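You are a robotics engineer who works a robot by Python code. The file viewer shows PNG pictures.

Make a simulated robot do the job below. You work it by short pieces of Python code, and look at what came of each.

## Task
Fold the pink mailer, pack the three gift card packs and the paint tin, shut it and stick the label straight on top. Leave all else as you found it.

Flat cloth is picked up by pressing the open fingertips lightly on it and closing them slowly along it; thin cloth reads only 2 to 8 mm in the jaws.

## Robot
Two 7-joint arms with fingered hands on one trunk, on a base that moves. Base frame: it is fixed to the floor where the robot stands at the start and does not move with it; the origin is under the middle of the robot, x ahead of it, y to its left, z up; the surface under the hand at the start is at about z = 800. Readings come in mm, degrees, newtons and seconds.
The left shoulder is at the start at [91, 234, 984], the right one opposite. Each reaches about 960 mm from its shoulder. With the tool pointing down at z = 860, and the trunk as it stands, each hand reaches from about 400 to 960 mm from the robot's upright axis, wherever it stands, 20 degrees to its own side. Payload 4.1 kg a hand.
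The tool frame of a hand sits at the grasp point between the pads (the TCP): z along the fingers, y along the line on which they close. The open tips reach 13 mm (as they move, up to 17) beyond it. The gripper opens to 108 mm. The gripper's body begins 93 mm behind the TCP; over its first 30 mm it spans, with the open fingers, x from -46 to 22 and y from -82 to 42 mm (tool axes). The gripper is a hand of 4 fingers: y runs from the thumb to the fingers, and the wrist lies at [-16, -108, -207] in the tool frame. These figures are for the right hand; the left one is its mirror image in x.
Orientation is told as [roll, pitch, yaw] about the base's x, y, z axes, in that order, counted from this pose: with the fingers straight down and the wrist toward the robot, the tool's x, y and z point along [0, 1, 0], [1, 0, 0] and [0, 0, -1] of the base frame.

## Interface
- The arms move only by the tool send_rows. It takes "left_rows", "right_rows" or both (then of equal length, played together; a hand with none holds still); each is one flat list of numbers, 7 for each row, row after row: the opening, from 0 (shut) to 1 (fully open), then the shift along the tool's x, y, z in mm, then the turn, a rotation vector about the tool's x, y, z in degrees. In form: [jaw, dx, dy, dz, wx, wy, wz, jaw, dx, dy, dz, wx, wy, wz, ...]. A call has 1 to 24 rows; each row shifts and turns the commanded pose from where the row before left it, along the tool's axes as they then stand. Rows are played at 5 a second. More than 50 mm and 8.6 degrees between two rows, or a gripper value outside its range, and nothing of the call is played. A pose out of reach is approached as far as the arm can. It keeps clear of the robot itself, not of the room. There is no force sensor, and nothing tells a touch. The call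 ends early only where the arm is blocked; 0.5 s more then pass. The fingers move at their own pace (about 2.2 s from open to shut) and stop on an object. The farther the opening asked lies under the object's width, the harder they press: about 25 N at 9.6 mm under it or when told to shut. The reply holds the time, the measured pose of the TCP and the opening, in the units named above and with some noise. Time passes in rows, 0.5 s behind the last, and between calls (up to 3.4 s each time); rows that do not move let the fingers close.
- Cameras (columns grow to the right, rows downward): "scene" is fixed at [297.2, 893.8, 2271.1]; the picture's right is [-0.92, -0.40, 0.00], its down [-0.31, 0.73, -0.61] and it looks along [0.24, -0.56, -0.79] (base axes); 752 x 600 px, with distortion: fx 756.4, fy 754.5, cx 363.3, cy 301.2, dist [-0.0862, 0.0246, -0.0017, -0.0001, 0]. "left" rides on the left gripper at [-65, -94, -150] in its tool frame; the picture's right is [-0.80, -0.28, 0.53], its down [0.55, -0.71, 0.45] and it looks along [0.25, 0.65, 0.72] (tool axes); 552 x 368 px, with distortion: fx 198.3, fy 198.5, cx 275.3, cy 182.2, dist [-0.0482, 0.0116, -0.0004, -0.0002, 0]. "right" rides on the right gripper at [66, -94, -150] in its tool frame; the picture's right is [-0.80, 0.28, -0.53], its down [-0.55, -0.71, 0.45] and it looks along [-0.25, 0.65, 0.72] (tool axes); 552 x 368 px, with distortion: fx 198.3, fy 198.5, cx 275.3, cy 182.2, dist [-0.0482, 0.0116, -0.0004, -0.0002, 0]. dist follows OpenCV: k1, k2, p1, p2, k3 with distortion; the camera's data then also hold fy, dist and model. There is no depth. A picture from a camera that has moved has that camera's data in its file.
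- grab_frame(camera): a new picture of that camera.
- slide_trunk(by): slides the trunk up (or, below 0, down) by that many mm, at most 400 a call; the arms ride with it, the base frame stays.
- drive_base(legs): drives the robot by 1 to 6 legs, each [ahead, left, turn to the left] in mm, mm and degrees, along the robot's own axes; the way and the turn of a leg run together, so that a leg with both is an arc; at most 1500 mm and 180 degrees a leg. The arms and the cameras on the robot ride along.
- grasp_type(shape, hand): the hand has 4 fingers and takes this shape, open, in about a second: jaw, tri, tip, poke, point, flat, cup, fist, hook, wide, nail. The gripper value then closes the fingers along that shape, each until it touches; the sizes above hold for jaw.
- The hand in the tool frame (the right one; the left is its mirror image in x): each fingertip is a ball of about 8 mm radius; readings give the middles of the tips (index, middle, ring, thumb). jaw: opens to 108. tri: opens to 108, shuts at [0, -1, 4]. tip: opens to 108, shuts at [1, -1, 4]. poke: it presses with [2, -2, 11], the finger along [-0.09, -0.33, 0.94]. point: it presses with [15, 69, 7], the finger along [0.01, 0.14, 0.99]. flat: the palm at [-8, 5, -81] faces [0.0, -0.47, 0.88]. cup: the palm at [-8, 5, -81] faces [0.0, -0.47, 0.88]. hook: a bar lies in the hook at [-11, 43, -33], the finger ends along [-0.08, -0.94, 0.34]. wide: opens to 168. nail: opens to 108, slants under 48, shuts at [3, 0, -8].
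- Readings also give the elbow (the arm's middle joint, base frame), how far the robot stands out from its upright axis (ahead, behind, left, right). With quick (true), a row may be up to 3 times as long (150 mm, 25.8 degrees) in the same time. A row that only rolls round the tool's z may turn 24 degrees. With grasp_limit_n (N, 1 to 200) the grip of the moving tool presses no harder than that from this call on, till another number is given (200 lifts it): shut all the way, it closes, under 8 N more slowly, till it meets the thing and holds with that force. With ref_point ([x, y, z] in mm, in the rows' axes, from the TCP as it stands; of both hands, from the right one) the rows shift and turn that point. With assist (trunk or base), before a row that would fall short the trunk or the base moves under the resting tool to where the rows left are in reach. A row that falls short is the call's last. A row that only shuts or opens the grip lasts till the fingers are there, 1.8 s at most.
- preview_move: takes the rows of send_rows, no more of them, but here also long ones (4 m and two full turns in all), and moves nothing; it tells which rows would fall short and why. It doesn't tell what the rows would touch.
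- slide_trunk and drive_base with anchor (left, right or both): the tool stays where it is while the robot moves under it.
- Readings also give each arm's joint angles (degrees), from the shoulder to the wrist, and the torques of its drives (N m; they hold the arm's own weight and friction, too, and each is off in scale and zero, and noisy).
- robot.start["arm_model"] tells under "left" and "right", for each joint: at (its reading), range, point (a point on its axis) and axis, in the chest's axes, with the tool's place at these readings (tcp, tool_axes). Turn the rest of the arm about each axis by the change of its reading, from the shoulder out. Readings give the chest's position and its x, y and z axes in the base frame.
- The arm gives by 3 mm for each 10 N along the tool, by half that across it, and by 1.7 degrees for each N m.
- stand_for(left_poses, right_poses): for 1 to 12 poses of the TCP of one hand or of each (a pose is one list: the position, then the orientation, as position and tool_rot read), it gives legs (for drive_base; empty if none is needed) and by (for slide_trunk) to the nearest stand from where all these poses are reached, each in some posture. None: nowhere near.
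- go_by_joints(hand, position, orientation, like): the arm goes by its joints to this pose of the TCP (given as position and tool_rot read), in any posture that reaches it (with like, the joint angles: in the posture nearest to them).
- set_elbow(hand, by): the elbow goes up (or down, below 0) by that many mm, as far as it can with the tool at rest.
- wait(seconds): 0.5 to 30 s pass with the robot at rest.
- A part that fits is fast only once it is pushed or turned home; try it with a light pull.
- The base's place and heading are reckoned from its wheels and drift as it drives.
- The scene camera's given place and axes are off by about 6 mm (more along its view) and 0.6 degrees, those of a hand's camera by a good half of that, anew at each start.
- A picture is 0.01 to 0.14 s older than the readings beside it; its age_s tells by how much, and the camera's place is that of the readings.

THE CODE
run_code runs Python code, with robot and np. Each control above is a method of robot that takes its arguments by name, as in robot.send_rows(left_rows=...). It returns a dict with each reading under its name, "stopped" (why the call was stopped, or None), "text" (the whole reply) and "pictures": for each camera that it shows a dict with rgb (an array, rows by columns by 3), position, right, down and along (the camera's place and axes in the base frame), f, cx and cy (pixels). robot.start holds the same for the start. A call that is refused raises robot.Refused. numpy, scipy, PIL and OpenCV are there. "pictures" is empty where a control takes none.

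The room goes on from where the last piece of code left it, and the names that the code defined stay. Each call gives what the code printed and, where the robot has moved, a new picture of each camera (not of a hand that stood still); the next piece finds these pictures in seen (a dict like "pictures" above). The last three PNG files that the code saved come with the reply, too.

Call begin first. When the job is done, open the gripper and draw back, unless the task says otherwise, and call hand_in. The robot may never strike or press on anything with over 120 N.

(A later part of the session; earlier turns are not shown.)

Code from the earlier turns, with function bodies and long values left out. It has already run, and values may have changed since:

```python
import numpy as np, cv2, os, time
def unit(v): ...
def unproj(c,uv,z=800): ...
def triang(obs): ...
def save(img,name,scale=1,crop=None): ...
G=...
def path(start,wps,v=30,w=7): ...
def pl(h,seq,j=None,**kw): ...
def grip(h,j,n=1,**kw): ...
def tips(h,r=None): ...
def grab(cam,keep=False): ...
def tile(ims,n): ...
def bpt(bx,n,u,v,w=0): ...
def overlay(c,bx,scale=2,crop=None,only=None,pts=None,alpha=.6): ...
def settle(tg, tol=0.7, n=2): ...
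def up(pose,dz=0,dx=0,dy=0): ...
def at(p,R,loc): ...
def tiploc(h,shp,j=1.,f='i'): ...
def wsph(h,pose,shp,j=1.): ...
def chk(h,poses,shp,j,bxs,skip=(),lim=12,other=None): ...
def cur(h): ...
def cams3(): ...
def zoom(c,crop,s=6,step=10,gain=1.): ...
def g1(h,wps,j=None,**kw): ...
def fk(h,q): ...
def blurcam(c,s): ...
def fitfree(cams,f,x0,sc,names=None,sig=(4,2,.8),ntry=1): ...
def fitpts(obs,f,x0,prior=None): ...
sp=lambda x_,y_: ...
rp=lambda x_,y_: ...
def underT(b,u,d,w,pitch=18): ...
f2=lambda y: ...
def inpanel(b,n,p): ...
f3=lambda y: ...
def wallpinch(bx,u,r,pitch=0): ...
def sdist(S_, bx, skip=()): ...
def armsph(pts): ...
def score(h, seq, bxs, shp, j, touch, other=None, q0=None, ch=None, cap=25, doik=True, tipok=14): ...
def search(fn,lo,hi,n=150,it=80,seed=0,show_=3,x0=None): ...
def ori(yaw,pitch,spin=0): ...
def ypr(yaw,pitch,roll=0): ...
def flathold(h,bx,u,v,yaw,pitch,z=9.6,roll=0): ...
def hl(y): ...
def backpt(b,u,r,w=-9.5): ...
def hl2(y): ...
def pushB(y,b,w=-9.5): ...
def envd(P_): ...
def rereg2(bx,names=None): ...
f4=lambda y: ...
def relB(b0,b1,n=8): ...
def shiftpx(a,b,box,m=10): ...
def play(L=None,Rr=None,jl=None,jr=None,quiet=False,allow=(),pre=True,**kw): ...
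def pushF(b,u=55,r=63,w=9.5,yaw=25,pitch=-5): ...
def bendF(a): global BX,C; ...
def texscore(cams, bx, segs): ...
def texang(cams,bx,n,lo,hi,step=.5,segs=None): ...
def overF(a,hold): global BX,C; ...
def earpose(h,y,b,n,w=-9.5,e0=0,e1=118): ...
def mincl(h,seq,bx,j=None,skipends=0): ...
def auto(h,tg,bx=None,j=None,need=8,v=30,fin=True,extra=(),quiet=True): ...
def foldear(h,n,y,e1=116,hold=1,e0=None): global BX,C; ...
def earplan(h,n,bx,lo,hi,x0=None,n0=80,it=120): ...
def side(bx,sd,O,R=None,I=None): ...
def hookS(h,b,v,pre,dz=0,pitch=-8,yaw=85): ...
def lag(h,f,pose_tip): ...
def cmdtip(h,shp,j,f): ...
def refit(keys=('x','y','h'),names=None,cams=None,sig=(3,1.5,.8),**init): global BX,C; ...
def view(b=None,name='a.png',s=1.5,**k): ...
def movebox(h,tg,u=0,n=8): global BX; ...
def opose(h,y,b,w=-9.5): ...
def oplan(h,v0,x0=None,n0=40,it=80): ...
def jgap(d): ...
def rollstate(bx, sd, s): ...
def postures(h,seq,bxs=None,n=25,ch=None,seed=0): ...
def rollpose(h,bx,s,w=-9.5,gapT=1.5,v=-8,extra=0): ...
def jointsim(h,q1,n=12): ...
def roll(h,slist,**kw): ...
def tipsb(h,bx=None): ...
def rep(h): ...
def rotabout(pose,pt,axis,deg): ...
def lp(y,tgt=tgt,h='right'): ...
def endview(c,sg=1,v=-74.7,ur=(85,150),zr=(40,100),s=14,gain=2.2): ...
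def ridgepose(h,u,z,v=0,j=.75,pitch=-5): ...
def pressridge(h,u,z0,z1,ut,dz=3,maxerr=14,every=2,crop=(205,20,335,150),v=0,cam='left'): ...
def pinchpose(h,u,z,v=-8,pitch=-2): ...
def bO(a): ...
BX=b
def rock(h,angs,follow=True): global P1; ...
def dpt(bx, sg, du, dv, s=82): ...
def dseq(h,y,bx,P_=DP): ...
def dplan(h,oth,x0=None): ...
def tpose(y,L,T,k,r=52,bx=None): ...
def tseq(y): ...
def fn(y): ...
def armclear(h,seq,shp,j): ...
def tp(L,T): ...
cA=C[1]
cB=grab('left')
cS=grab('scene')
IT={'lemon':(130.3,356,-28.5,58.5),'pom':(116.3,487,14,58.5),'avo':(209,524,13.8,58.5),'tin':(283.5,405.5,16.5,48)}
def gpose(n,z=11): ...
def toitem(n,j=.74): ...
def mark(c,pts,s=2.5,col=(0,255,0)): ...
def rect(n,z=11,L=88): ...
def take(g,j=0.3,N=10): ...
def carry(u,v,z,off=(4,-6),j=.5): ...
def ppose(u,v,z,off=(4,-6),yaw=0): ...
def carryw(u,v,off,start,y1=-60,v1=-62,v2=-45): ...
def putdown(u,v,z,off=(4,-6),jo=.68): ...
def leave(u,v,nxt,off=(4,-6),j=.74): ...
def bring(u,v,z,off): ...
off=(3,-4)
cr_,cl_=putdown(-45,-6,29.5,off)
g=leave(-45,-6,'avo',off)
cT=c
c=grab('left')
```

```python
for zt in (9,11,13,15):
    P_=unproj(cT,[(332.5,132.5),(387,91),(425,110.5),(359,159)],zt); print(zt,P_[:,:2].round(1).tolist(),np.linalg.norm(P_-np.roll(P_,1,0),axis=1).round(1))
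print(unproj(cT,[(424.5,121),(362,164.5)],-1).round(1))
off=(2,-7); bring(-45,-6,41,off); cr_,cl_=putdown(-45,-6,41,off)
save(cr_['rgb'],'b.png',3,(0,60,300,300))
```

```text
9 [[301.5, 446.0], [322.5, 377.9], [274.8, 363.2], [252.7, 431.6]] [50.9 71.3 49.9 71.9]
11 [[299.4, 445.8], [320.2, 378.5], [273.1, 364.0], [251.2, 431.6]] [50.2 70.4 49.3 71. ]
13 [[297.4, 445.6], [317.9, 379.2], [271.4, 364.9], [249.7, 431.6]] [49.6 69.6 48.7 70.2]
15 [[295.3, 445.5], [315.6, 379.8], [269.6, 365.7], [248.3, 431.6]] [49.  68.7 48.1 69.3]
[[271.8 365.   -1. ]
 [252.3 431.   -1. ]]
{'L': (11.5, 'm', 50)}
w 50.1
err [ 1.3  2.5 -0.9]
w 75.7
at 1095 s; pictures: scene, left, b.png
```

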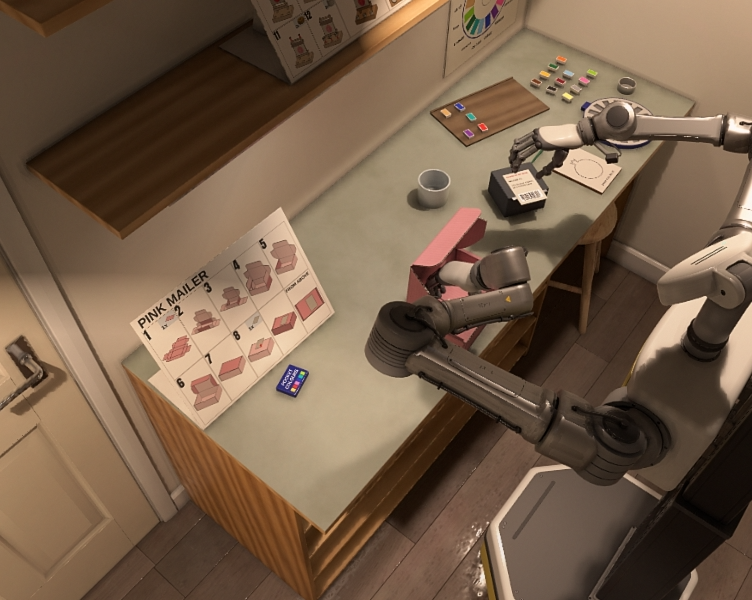

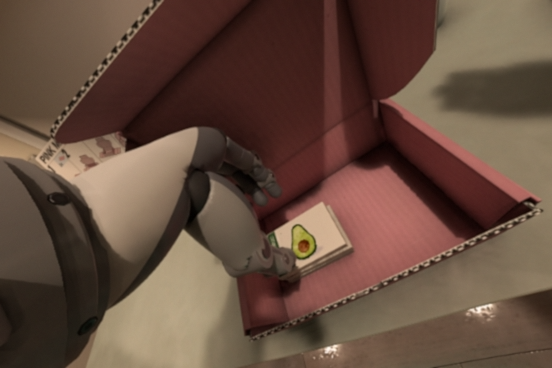

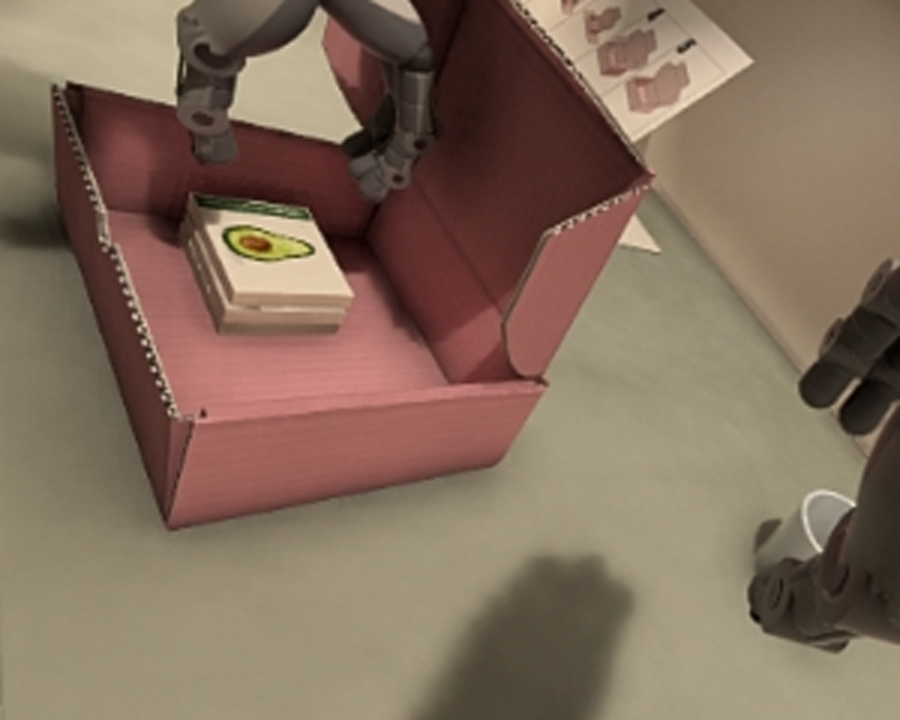

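```python
br=triang([(cS,(333.5,314.5)),(cA,(339,158.5)),(cB,(452,63))]); tr_=triang([(cS,(281.5,208)),(cA,(245,54))]); bl=unproj(cS,[(205,429)],-1)[0]
print(br,tr_,bl, unproj(cT,[(325,114),(384,85)],-1))
nS=unit(np.cross(tr_[0]-br[0],bl-br[0])); nS=nS*-np.sign(nS[0]); print(nS)
IT['tin']=(285.3,405.2,17,49.5); g=gpose('tin')
for j in (.56,.62,.7):
    S_,lab=wsph('left',g,'jaw',j); d=(S_[:,:3]-br[0])@nS-S_[:,3]; print(j,d.min().round(1),lab[d.argmin()])
```

```text
(array([337.2, 199.7,   2.1]), [0.9, 1.2, 0.4]) (array([482.2, 195.4, 265.5]), [2.6, 2.6]) [353.2 609.5  -1. ] [[349.3 447.3  -1. ]
 [345.9 373.2  -1. ]]
[-0.9  0.   0.5]
0.56 13.3 iT
0.62 10.7 iT
0.7 7.3 iT
at 1095 s; pictures: none, as the robot has not moved
```

```python
_envd0=envd
def envd(P_):
    d=_envd0(P_); d['sheet']=np.maximum((P_-br[0])@nS,np.maximum(np.abs(P_[:,1]-405)-212,P_[:,2]-275)); return d
def leave(u,v,nxt,off=(4,-6),j=.74):
    g=gpose(nxt); w=carryw(u,v,off,g,-70,-55,-40)[::-1][1:]
    s=path(G.cmd['left'],w,28,7); print(chk('left',s,'jaw',.5,BX,('table','base')))
    pl('left',s,quiet=True); pl('left',path(G.cmd['left'],[up(g,45)],20,5),j,quiet=True); g1('left',up(g,16),skip=('table',),quiet=True); return g
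g=leave(-45,-6,'tin',off,j=.62); c=grab('left'); save(mark(c,rect('tin',11.5)),'a.png'); print(tips('left').round(1))
```

```text
{}
[[329.  405.   22.3]
 [322.5 424.1  23.2]
 [318.9 440.6  27.4]
 [247.  393.4  22.5]]
at 1104 s; pictures: scene, left, a.png
```

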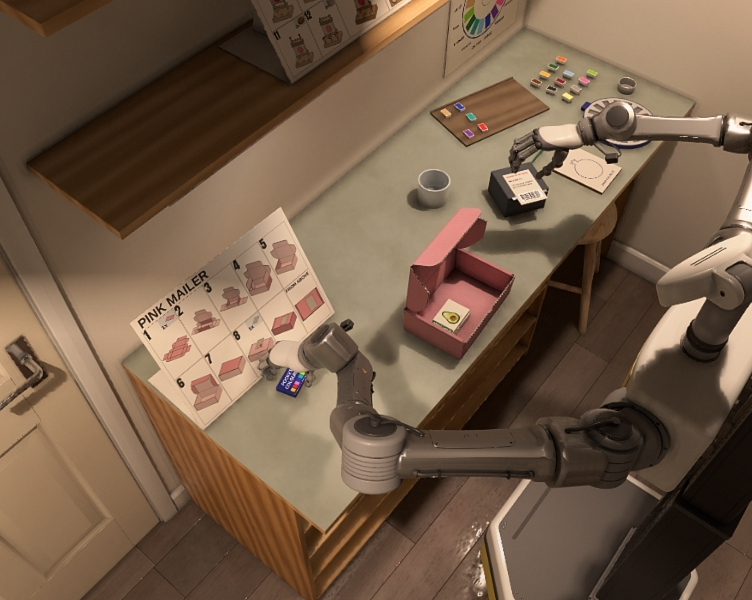

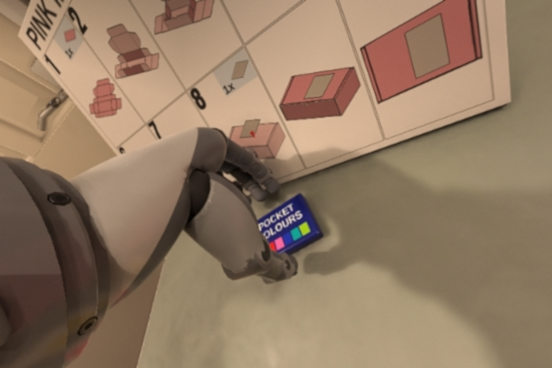

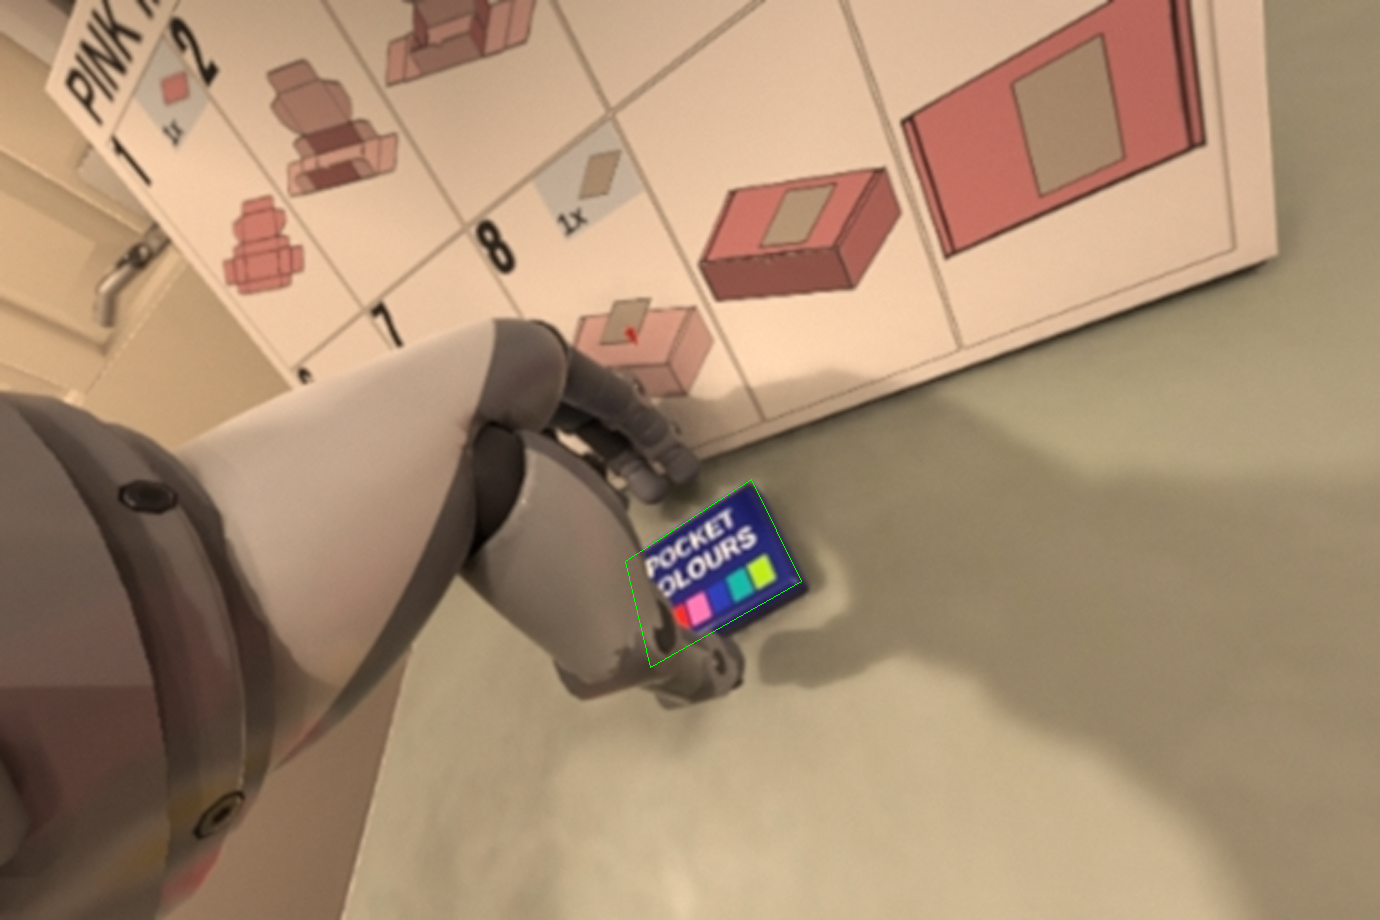

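```python
take(g,j=.22,N=12)
c=grab('left'); save(mark(c,[p+[0,0,40] for p in rect('tin',11.5)]),'a.png')
```

```text
down [ 8.8  9.7 13.8  9.8] [-0.5 -0.6  2.9]
w 43.3 [[-7.7, 26.8, 4.1], [10.5, 27.2, 4.1], [27.6, 26.9, 0.2], [2.8, -33.4, 3.0]]
w 42.4
at 1109 s; pictures: scene, left, a.png
```

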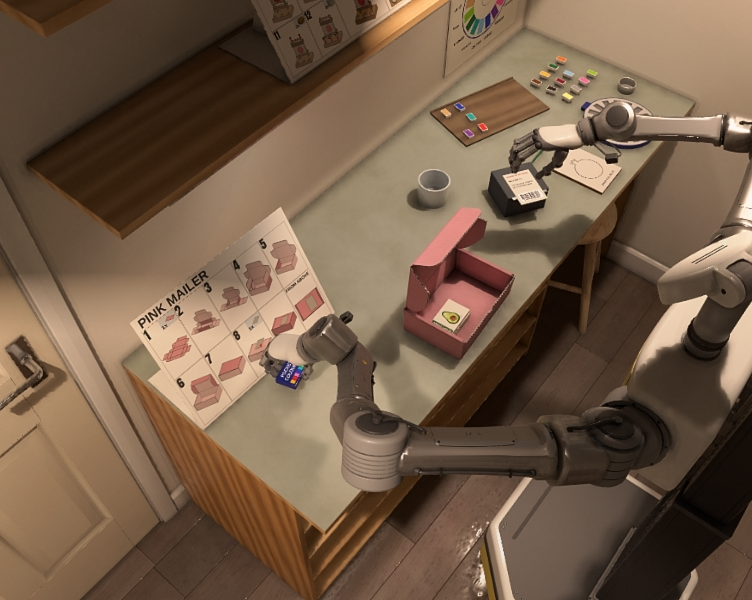

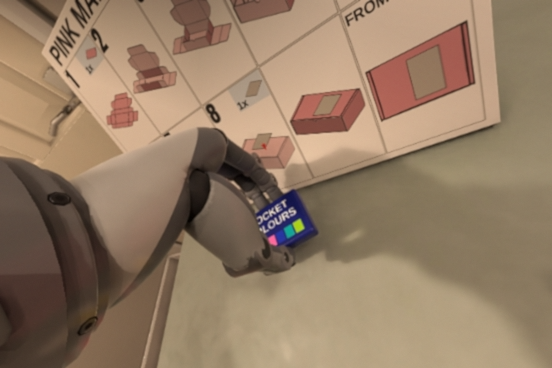

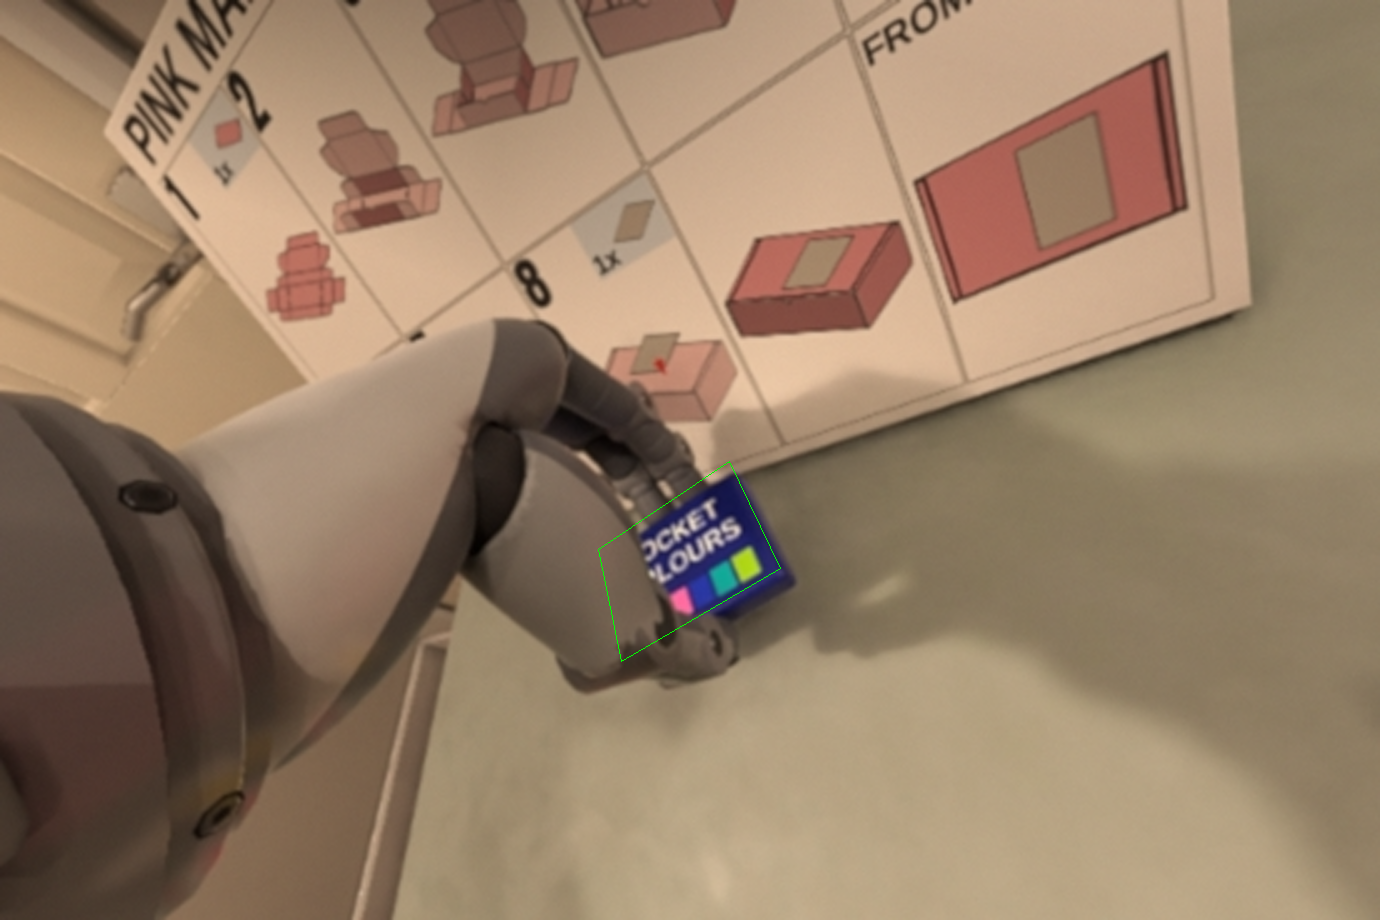

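```python
off=(3,-3.5)
def bring(u,v,z,off,wmin=30):
    w=carryw(-45,v,off,G.cmd['left'],-70,-55,-40)[:-1]+[ppose(u,v-8,100,off),ppose(u,v,75,off),ppose(u,v,z+10,off)]
    s=path(G.cmd['left'],w,16,4); print(chk('left',s,'jaw',.5,BX,('table','base'),other=cur('right')))
    pl('left',s,quiet=True); settle({'left':w[-1]}); print('w',G.last['left_gripper_width'])
    if G.last['left_gripper_width']<wmin: raise RuntimeError('lost')
bring(51,-6,17,off); cr_,cl_=putdown(51,-6,17,off,jo=.58)
g1('left',[ppose(0,-50,108,off,-25),ppose(-90,-58,115,off,-55),ppose(-215,-55,150,off,-70)],j=.75)
grip('left',.75,grasp_limit_n=200,quiet=True)
C=cams3(); refit(('x','y','h','F','B','L','T','Dl','Dr'))
save(overlay(C[0],BX,4,(350,150,560,420)),'a.png'); save(overlay(C[1],BX,2.5),'b.png'); save(overlay(C[2],BX,4,(0,20,260,260)),'c.png'); print(BX)
```

```text
{}
w 42.6
err [-1.9  0.4 -0.4]
w 62.1
L p [ 39.5 208.3 147.4] rpy [  0.   -1.1 -64.6] w 80.1 jaw err [0. 0. 0.] [0. 0. 0.] q [ 108   78 -113  141   76  -25   26]
('x', 'y', 'h', 'F', 'B', 'L', 'T', 'Dl', 'Dr') [113.7   4.8   5.1  85.   86.2   5.4  63.5  77.1  72.8] 2880
{'x': 113.74241475661181, 'y': 4.839230334540758, 'h': 5.05382071883423, 'F': 85.01452448165531, 'B': 86.17638230984568, 'L': 5.444989271382307, 'T': 63.51063218756369, 'EBr': 90, 'EFr': 90, 'EBl': 90, 'EFl': 90, 'Or': 90, 'Rr': 90, 'Ir': 90, 'Ol': 90, 'Rl': 90, 'Il': 90, 'Dl': 77.11096999888557, 'Dr': 72.774776350468}
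at 1133 s; pictures: scene, left, a.png, b.png, c.png
```

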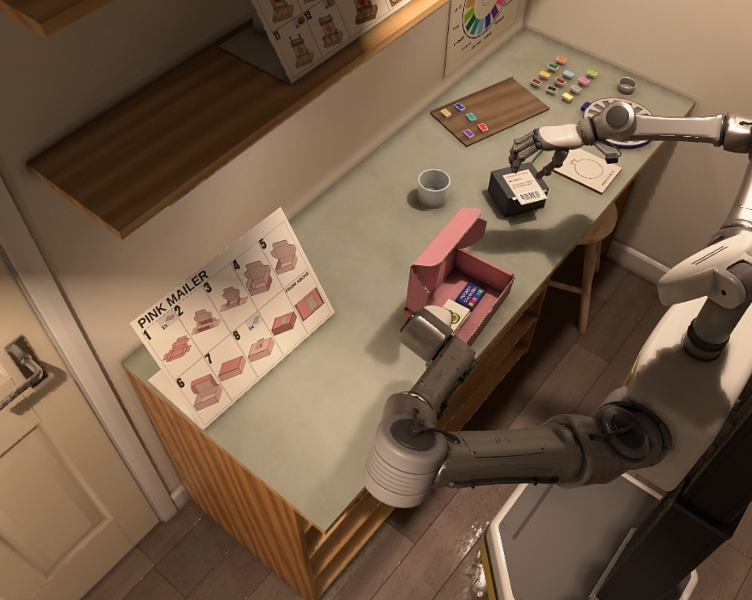

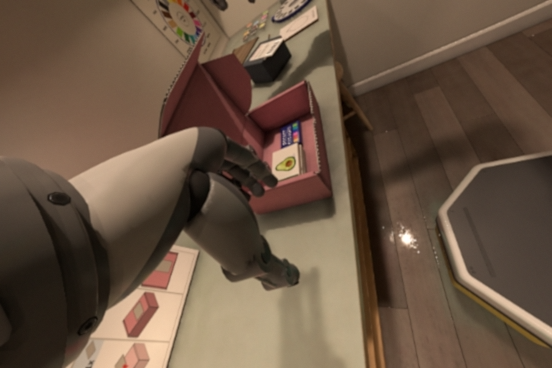

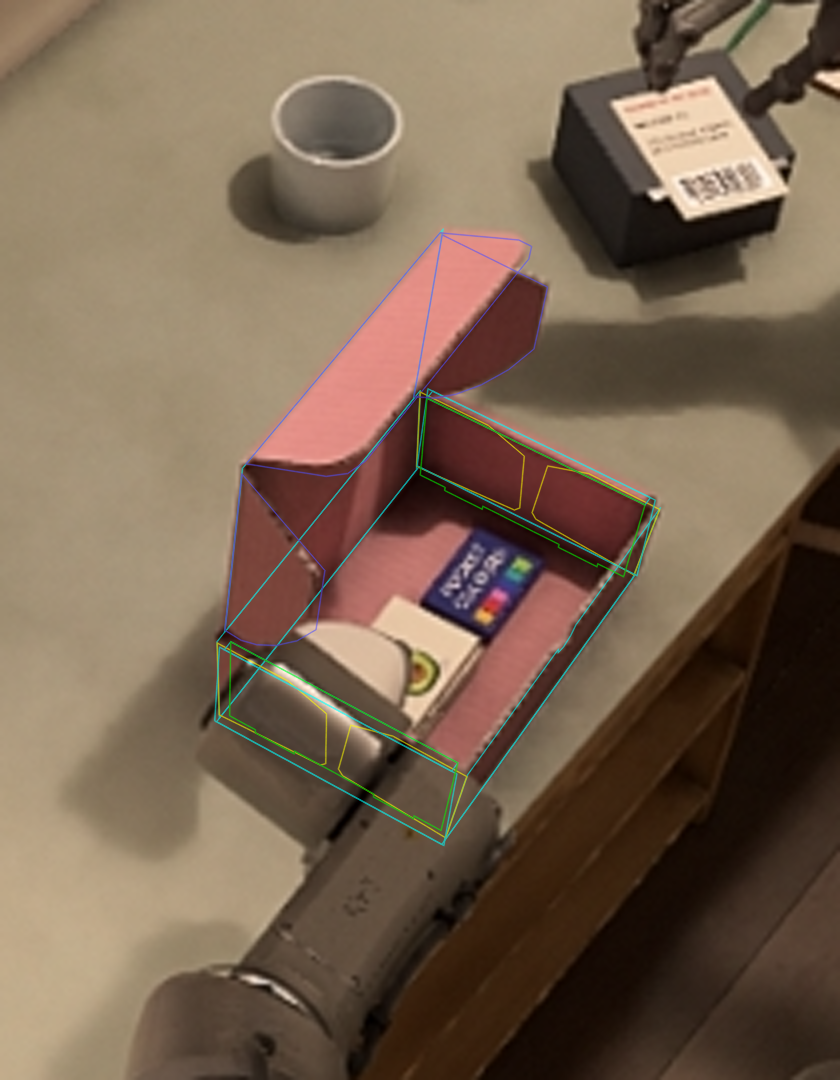

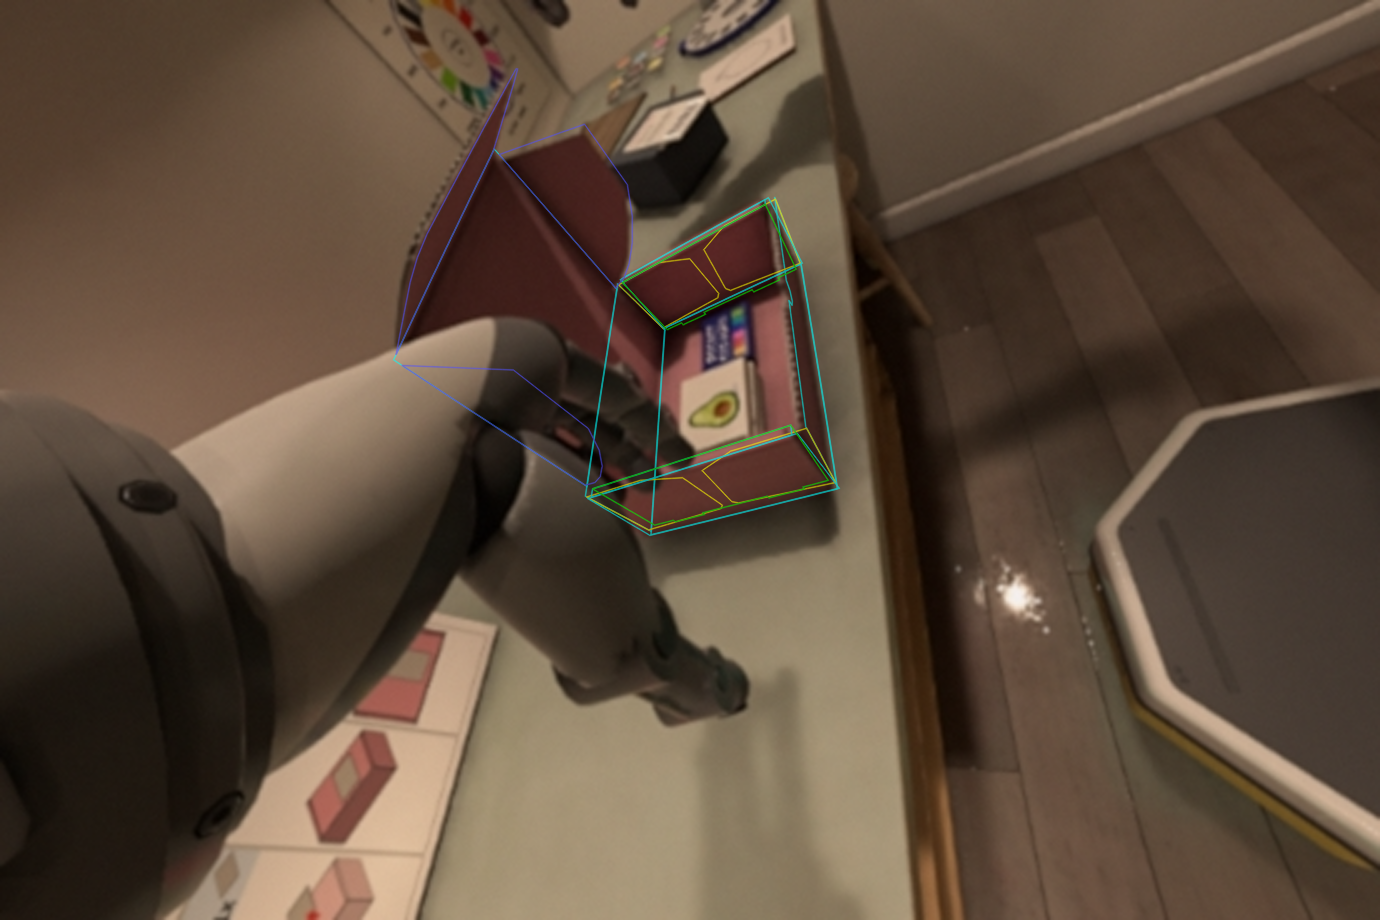

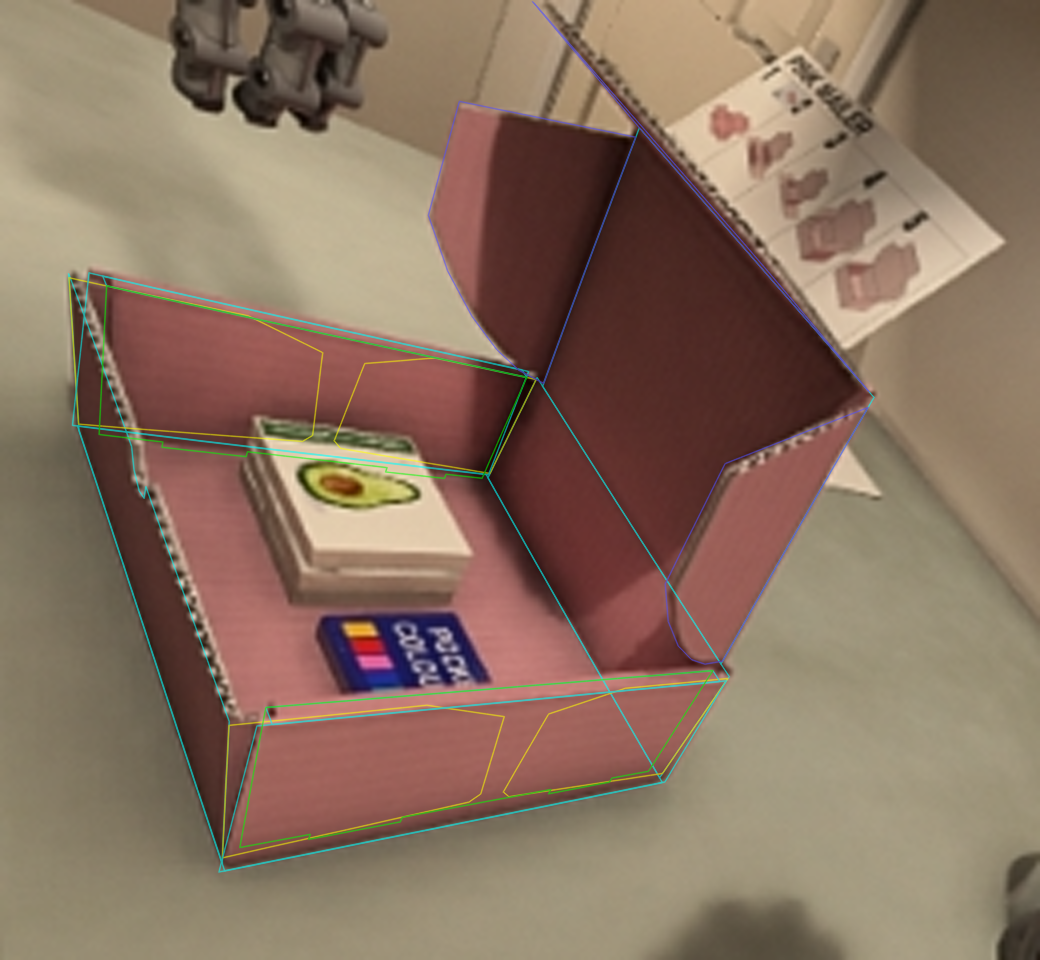

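```python
BX.update(T=61,L=6,Dl=75,Dr=73)
def cstate(th,T,bx=None):
    bx=bx or BX; d=float(np.interp(th,[55,78],[88,75]))
    return dict(bx,L=180-bx['B']-th,T=T,Dl=d,Dr=d)
def cpose(th,T,r,pitch=None,gap=2.,u=62,j=.6,w=8.8,bx=None,yaw=0):
    b=cstate(th,T,bx); pt=bpt(b,'T',u,299.8+r,-w); tt=tiploc('left','jaw',j,'t')
    def po(p): return at(pt,ypr(b['h']+yaw,p),tt)
    def fg(p):
        P_=po(p); return min(-inpanel(b,'L',P_[0]+P_[1]@tiploc('left','jaw',j,f))[2] for f in 'im')-9.4
    if pitch is None:
        ps=np.linspace(-60,40,201); pitch=[p for p in ps if fg(p)>=gap][-1]
    return po(pitch),b,pitch,fg(pitch)
CP=[(87.8,61,57,0),(80,66,56,0),(70,73,54.5,0),(60,75,53,-2),(50,75,52,None),(42,76,51,None),(36,88,49.5,None),(30,97,48.5,None),(26,99,48,None),(22,99,47.5,None)]
o=[cpose(*c_) for c_ in CP]
for c_,(po,b,p,g_) in zip(CP,o):
    fi=inpanel(b,'L',po[0]+po[1]@tiploc('left','jaw',.6,'i')); print(c_,round(p),round(g_),inpanel(b,'base',po[0]).round(),'finger s',round(fi[1]-149.6),score('left',[po],[b],'jaw',.6,{'T':'t','L':'imr'},doik=False,tipok=20))
seq=[a[0] for a in o]
res=postures('left',seq,[a[1] for a in o],n=12)
hold=ridgepose('right',118,80,v=22,pitch=-8)
for k in (5,7,9): print(score('right',[hold],[o[k][1]],'jaw',.75,{'Rr':'imr','Or':'imr','Ir':'imr','EBr':'imr'},other=('left',seq[k],'jaw',.6),q0=G.last['right_joint angles'],tipok=20))
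```

```text
(87.8, 61, 57, 0) 0 24 [ 66.  68. 259.] finger s 181 (25, '')
(80, 66, 56, 0) 0 21 [ 66.  43. 245.] finger s 166 (24.626082588880976, 'T-iT@0')
(70, 73, 54.5, 0) 0 15 [ 66.  15. 222.] finger s 146 (15.196787610900166, 'T-iT@0')
(60, 75, 53, -2) -2 11 [ 66.  -8. 201.] finger s 134 (16.14009255797098, 'T-rT@0')
(50, 75, 52, None) 0 2 [ 66. -26. 176.] finger s 120 (21.341672276177505, 'T-rT@0')
(42, 76, 51, None) -7 2 [ 66. -38. 159.] finger s 118 (22.863267635687386, 'T-rT@0')
(36, 88, 49.5, None) -15 2 [ 66. -40. 140.] finger s 110 (25, '')
(30, 97, 48.5, None) -21 2 [ 66. -40. 123.] finger s 102 (24.436401388705654, 'F-tT@0')
(26, 99, 48, None) -24 2 [ 66. -41. 114.] finger s 100 (13.360433612195603, 'F-tT@0')
(22, 99, 47.5, None) -28 2 [ 66. -43. 105.] finger s 100 (3.1791753667310125, 'F-tT@0')
(25, 152, [118, 24, -91, 72, -94, 75, -101], [127, 2, -109, 102, -121, 83, -39])
(25, 152, [119, 24, -93, 72, -92, 73, -101], [127, 2, -109, 102, -121, 83, -39])
(25, 152, [118, 24, -91, 72, -94, 75, -101], [127, 2, -109, 102, -121, 83, -39])
(25, 152, [118, 24, -91, 72, -94, 75, -101], [127, 2, -109, 102, -121, 83, -39])
(25, 152, [118, 24, -91, 72, -94, 75, -101], [127, 2, -109, 102, -121, 83, -39])
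(25, 152, [118, 24, -91, 72, -94, 75, -101], [127, 2, -109, 102, -121, 83, -39])
(-106.68784339658639, 'Dr-m@0')
(-105.8565520318247, 'Dr-m@0')
(-103.600639864224, 'Dr-m@0')
at 1133 s; pictures: none, as the robot has not moved
```

```python
import inspect
C=cams3()
print(BX)
for h in ('left','right'): 
    try: rep(h)
    except Exception as e: print(e)
save(overlay(C[0],BX,3,(350,150,560,420)),'s.png') if False else None
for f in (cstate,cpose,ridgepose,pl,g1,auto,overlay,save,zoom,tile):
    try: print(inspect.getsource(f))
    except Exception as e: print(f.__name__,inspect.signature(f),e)
```

```text
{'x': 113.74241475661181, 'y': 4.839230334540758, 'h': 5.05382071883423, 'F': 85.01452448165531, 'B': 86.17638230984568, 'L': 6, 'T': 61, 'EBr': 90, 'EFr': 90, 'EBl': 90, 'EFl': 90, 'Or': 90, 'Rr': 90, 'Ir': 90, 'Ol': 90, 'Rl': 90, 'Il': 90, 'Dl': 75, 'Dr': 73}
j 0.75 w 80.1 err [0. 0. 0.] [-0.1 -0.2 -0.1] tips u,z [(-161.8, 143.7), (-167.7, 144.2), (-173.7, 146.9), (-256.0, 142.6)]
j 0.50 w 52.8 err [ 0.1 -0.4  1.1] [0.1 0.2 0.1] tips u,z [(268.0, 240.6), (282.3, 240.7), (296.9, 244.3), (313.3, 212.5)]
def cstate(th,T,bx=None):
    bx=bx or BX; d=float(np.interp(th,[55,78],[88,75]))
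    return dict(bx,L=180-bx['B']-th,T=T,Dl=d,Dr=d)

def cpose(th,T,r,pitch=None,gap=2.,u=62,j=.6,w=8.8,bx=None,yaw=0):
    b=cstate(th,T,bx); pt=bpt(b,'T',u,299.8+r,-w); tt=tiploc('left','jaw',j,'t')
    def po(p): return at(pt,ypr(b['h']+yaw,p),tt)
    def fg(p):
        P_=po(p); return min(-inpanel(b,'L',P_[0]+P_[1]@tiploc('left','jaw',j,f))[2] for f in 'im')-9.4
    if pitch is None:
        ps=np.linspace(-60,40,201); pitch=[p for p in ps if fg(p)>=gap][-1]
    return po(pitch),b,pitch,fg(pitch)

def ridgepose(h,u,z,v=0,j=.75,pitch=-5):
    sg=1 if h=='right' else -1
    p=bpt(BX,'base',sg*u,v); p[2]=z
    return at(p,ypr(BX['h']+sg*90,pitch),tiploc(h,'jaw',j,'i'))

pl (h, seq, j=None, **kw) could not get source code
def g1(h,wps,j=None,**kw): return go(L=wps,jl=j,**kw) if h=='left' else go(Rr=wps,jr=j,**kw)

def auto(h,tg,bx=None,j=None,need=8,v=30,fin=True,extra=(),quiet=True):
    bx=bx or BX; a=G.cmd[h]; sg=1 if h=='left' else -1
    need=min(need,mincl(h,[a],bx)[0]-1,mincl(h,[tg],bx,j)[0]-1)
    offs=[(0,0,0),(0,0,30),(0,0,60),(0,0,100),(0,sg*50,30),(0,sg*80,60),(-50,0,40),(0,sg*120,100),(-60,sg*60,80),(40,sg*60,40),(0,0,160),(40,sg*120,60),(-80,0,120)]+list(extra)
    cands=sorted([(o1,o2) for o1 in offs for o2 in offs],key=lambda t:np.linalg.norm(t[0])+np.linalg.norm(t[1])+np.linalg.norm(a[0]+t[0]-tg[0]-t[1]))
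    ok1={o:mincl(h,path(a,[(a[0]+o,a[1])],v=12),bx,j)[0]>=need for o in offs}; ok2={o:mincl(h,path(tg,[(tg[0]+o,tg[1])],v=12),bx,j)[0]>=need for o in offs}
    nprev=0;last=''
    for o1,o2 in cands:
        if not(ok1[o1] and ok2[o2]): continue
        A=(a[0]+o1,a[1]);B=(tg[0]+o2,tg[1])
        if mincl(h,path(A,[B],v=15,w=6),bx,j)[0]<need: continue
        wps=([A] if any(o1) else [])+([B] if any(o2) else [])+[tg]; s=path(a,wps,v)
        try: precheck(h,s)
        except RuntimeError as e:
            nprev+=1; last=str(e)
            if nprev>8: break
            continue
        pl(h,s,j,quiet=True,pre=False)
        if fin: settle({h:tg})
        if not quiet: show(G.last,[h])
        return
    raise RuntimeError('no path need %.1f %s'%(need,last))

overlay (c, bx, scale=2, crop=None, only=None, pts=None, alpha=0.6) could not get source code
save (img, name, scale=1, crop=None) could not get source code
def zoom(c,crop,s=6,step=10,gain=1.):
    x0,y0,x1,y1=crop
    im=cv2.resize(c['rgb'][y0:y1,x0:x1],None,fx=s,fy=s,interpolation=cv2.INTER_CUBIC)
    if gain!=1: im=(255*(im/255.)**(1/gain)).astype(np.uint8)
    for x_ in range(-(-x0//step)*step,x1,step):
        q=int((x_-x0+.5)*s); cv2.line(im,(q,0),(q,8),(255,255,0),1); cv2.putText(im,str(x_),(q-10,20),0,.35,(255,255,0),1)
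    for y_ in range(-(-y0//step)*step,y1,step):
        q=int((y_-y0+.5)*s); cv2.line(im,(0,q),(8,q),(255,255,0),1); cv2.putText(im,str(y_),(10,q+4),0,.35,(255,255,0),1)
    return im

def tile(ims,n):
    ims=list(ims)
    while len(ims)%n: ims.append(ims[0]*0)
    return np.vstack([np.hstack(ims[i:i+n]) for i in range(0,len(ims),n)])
at 1133 s; pictures: none, as the robot has not moved
```

```python
save(C[0]['rgb'],'s.png',4,(350,150,560,420))
save(C[1]['rgb'],'l.png',2)
save(C[2]['rgb'],'r.png',2)
import types
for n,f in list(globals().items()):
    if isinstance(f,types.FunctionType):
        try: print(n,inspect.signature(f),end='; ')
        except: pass
```

```text
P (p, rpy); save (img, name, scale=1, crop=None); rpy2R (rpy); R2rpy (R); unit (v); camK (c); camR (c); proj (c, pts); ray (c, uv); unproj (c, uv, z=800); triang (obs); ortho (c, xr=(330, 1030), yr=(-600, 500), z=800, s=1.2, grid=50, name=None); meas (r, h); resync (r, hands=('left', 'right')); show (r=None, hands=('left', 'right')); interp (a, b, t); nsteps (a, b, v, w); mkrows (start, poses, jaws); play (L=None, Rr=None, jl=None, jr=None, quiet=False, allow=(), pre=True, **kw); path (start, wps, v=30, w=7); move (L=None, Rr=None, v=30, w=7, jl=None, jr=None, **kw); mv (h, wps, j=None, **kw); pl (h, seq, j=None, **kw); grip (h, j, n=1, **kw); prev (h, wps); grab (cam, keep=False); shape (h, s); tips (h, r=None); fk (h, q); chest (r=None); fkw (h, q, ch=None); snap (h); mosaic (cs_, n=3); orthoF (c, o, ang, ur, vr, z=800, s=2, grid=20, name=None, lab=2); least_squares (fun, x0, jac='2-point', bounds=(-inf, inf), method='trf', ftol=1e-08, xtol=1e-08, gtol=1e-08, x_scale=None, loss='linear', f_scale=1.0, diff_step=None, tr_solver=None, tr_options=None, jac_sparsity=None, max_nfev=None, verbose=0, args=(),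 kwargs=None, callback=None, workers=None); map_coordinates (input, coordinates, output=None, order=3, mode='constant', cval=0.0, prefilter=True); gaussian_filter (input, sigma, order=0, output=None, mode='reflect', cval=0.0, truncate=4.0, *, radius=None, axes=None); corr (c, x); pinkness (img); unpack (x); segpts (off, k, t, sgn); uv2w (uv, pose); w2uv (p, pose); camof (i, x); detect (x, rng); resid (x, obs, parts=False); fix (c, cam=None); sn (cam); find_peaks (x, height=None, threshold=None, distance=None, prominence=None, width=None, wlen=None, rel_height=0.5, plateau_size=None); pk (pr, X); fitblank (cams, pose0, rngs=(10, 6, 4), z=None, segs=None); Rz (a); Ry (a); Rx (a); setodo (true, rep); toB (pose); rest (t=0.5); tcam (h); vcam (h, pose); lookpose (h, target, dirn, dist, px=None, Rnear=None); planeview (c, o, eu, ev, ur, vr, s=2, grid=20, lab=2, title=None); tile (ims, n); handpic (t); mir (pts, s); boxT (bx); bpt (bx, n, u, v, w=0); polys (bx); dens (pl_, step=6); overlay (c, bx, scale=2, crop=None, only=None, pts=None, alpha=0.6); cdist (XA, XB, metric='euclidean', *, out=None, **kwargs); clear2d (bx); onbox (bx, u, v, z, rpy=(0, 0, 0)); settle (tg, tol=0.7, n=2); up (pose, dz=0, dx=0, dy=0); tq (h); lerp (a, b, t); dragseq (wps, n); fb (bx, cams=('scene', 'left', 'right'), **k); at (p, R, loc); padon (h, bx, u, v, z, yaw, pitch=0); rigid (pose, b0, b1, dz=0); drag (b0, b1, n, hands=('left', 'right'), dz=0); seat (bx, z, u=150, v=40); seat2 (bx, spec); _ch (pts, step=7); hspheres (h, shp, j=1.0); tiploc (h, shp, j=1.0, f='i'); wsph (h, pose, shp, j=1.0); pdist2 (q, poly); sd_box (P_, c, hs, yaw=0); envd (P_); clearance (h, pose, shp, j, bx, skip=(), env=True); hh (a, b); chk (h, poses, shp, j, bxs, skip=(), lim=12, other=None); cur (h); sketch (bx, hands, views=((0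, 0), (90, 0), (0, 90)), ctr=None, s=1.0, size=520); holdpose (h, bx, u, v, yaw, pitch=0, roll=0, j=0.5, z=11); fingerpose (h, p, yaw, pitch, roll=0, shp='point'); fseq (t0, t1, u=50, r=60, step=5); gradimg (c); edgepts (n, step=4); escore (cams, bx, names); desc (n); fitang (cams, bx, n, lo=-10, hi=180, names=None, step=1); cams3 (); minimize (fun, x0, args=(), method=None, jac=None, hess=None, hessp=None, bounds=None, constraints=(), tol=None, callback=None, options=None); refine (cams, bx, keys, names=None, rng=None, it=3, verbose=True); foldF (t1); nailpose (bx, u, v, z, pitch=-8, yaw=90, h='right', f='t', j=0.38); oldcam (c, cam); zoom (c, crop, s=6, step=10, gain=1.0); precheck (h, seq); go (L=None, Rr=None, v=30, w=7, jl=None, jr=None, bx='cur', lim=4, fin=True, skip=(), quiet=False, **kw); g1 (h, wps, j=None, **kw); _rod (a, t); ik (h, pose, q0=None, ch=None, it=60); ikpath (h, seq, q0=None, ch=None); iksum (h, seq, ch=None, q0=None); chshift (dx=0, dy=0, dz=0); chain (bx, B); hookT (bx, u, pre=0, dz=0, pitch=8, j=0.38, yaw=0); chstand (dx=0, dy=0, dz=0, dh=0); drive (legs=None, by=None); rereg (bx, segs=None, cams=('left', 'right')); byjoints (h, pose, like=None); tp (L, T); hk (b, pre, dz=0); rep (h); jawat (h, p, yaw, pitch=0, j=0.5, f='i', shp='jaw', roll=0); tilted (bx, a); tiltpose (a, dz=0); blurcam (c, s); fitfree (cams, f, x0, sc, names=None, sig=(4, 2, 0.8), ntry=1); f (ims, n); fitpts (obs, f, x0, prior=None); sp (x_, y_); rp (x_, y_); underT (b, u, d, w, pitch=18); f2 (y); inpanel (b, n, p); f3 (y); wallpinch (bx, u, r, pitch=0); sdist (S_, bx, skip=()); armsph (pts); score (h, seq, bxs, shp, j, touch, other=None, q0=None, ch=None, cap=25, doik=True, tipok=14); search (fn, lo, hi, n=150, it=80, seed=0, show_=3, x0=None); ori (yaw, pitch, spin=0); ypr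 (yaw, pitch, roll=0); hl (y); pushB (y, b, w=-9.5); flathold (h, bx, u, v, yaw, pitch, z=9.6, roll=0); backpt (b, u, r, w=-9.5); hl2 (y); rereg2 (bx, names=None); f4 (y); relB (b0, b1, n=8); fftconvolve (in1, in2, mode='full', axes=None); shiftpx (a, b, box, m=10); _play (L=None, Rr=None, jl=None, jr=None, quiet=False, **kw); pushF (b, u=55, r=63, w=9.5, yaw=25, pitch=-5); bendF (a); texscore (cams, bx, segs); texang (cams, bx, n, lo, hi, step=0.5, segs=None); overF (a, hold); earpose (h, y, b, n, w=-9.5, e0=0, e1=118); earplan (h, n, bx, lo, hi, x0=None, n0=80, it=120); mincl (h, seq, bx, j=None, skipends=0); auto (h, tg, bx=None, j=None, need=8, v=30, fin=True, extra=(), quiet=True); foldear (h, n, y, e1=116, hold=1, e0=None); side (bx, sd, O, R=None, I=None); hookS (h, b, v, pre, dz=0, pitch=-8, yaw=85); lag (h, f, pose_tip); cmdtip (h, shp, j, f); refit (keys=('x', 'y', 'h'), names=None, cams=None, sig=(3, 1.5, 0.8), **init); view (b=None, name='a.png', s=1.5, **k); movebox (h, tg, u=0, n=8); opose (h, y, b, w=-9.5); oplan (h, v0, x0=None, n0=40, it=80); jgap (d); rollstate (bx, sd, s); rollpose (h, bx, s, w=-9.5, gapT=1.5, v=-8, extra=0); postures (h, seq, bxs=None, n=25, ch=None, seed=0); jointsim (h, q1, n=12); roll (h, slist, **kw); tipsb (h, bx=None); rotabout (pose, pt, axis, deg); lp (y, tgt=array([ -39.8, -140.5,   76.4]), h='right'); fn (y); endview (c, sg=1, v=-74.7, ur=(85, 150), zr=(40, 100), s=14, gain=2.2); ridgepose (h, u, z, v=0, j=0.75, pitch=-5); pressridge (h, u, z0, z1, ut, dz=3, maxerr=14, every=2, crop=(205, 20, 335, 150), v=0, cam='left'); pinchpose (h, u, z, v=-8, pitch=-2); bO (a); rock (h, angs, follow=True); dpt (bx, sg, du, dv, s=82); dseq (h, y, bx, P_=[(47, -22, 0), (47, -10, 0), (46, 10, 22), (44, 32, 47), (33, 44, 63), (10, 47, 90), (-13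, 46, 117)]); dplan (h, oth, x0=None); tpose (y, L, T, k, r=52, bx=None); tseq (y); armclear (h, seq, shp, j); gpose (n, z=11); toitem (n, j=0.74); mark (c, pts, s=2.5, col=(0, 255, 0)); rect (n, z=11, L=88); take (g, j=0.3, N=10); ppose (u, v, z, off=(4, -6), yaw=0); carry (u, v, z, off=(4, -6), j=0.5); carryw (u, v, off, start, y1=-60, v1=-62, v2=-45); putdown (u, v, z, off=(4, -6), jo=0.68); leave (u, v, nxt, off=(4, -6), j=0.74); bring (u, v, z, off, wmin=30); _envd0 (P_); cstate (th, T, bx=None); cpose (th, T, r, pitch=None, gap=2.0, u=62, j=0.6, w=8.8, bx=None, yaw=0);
at 1133 s; pictures: s.png, l.png, r.png
```

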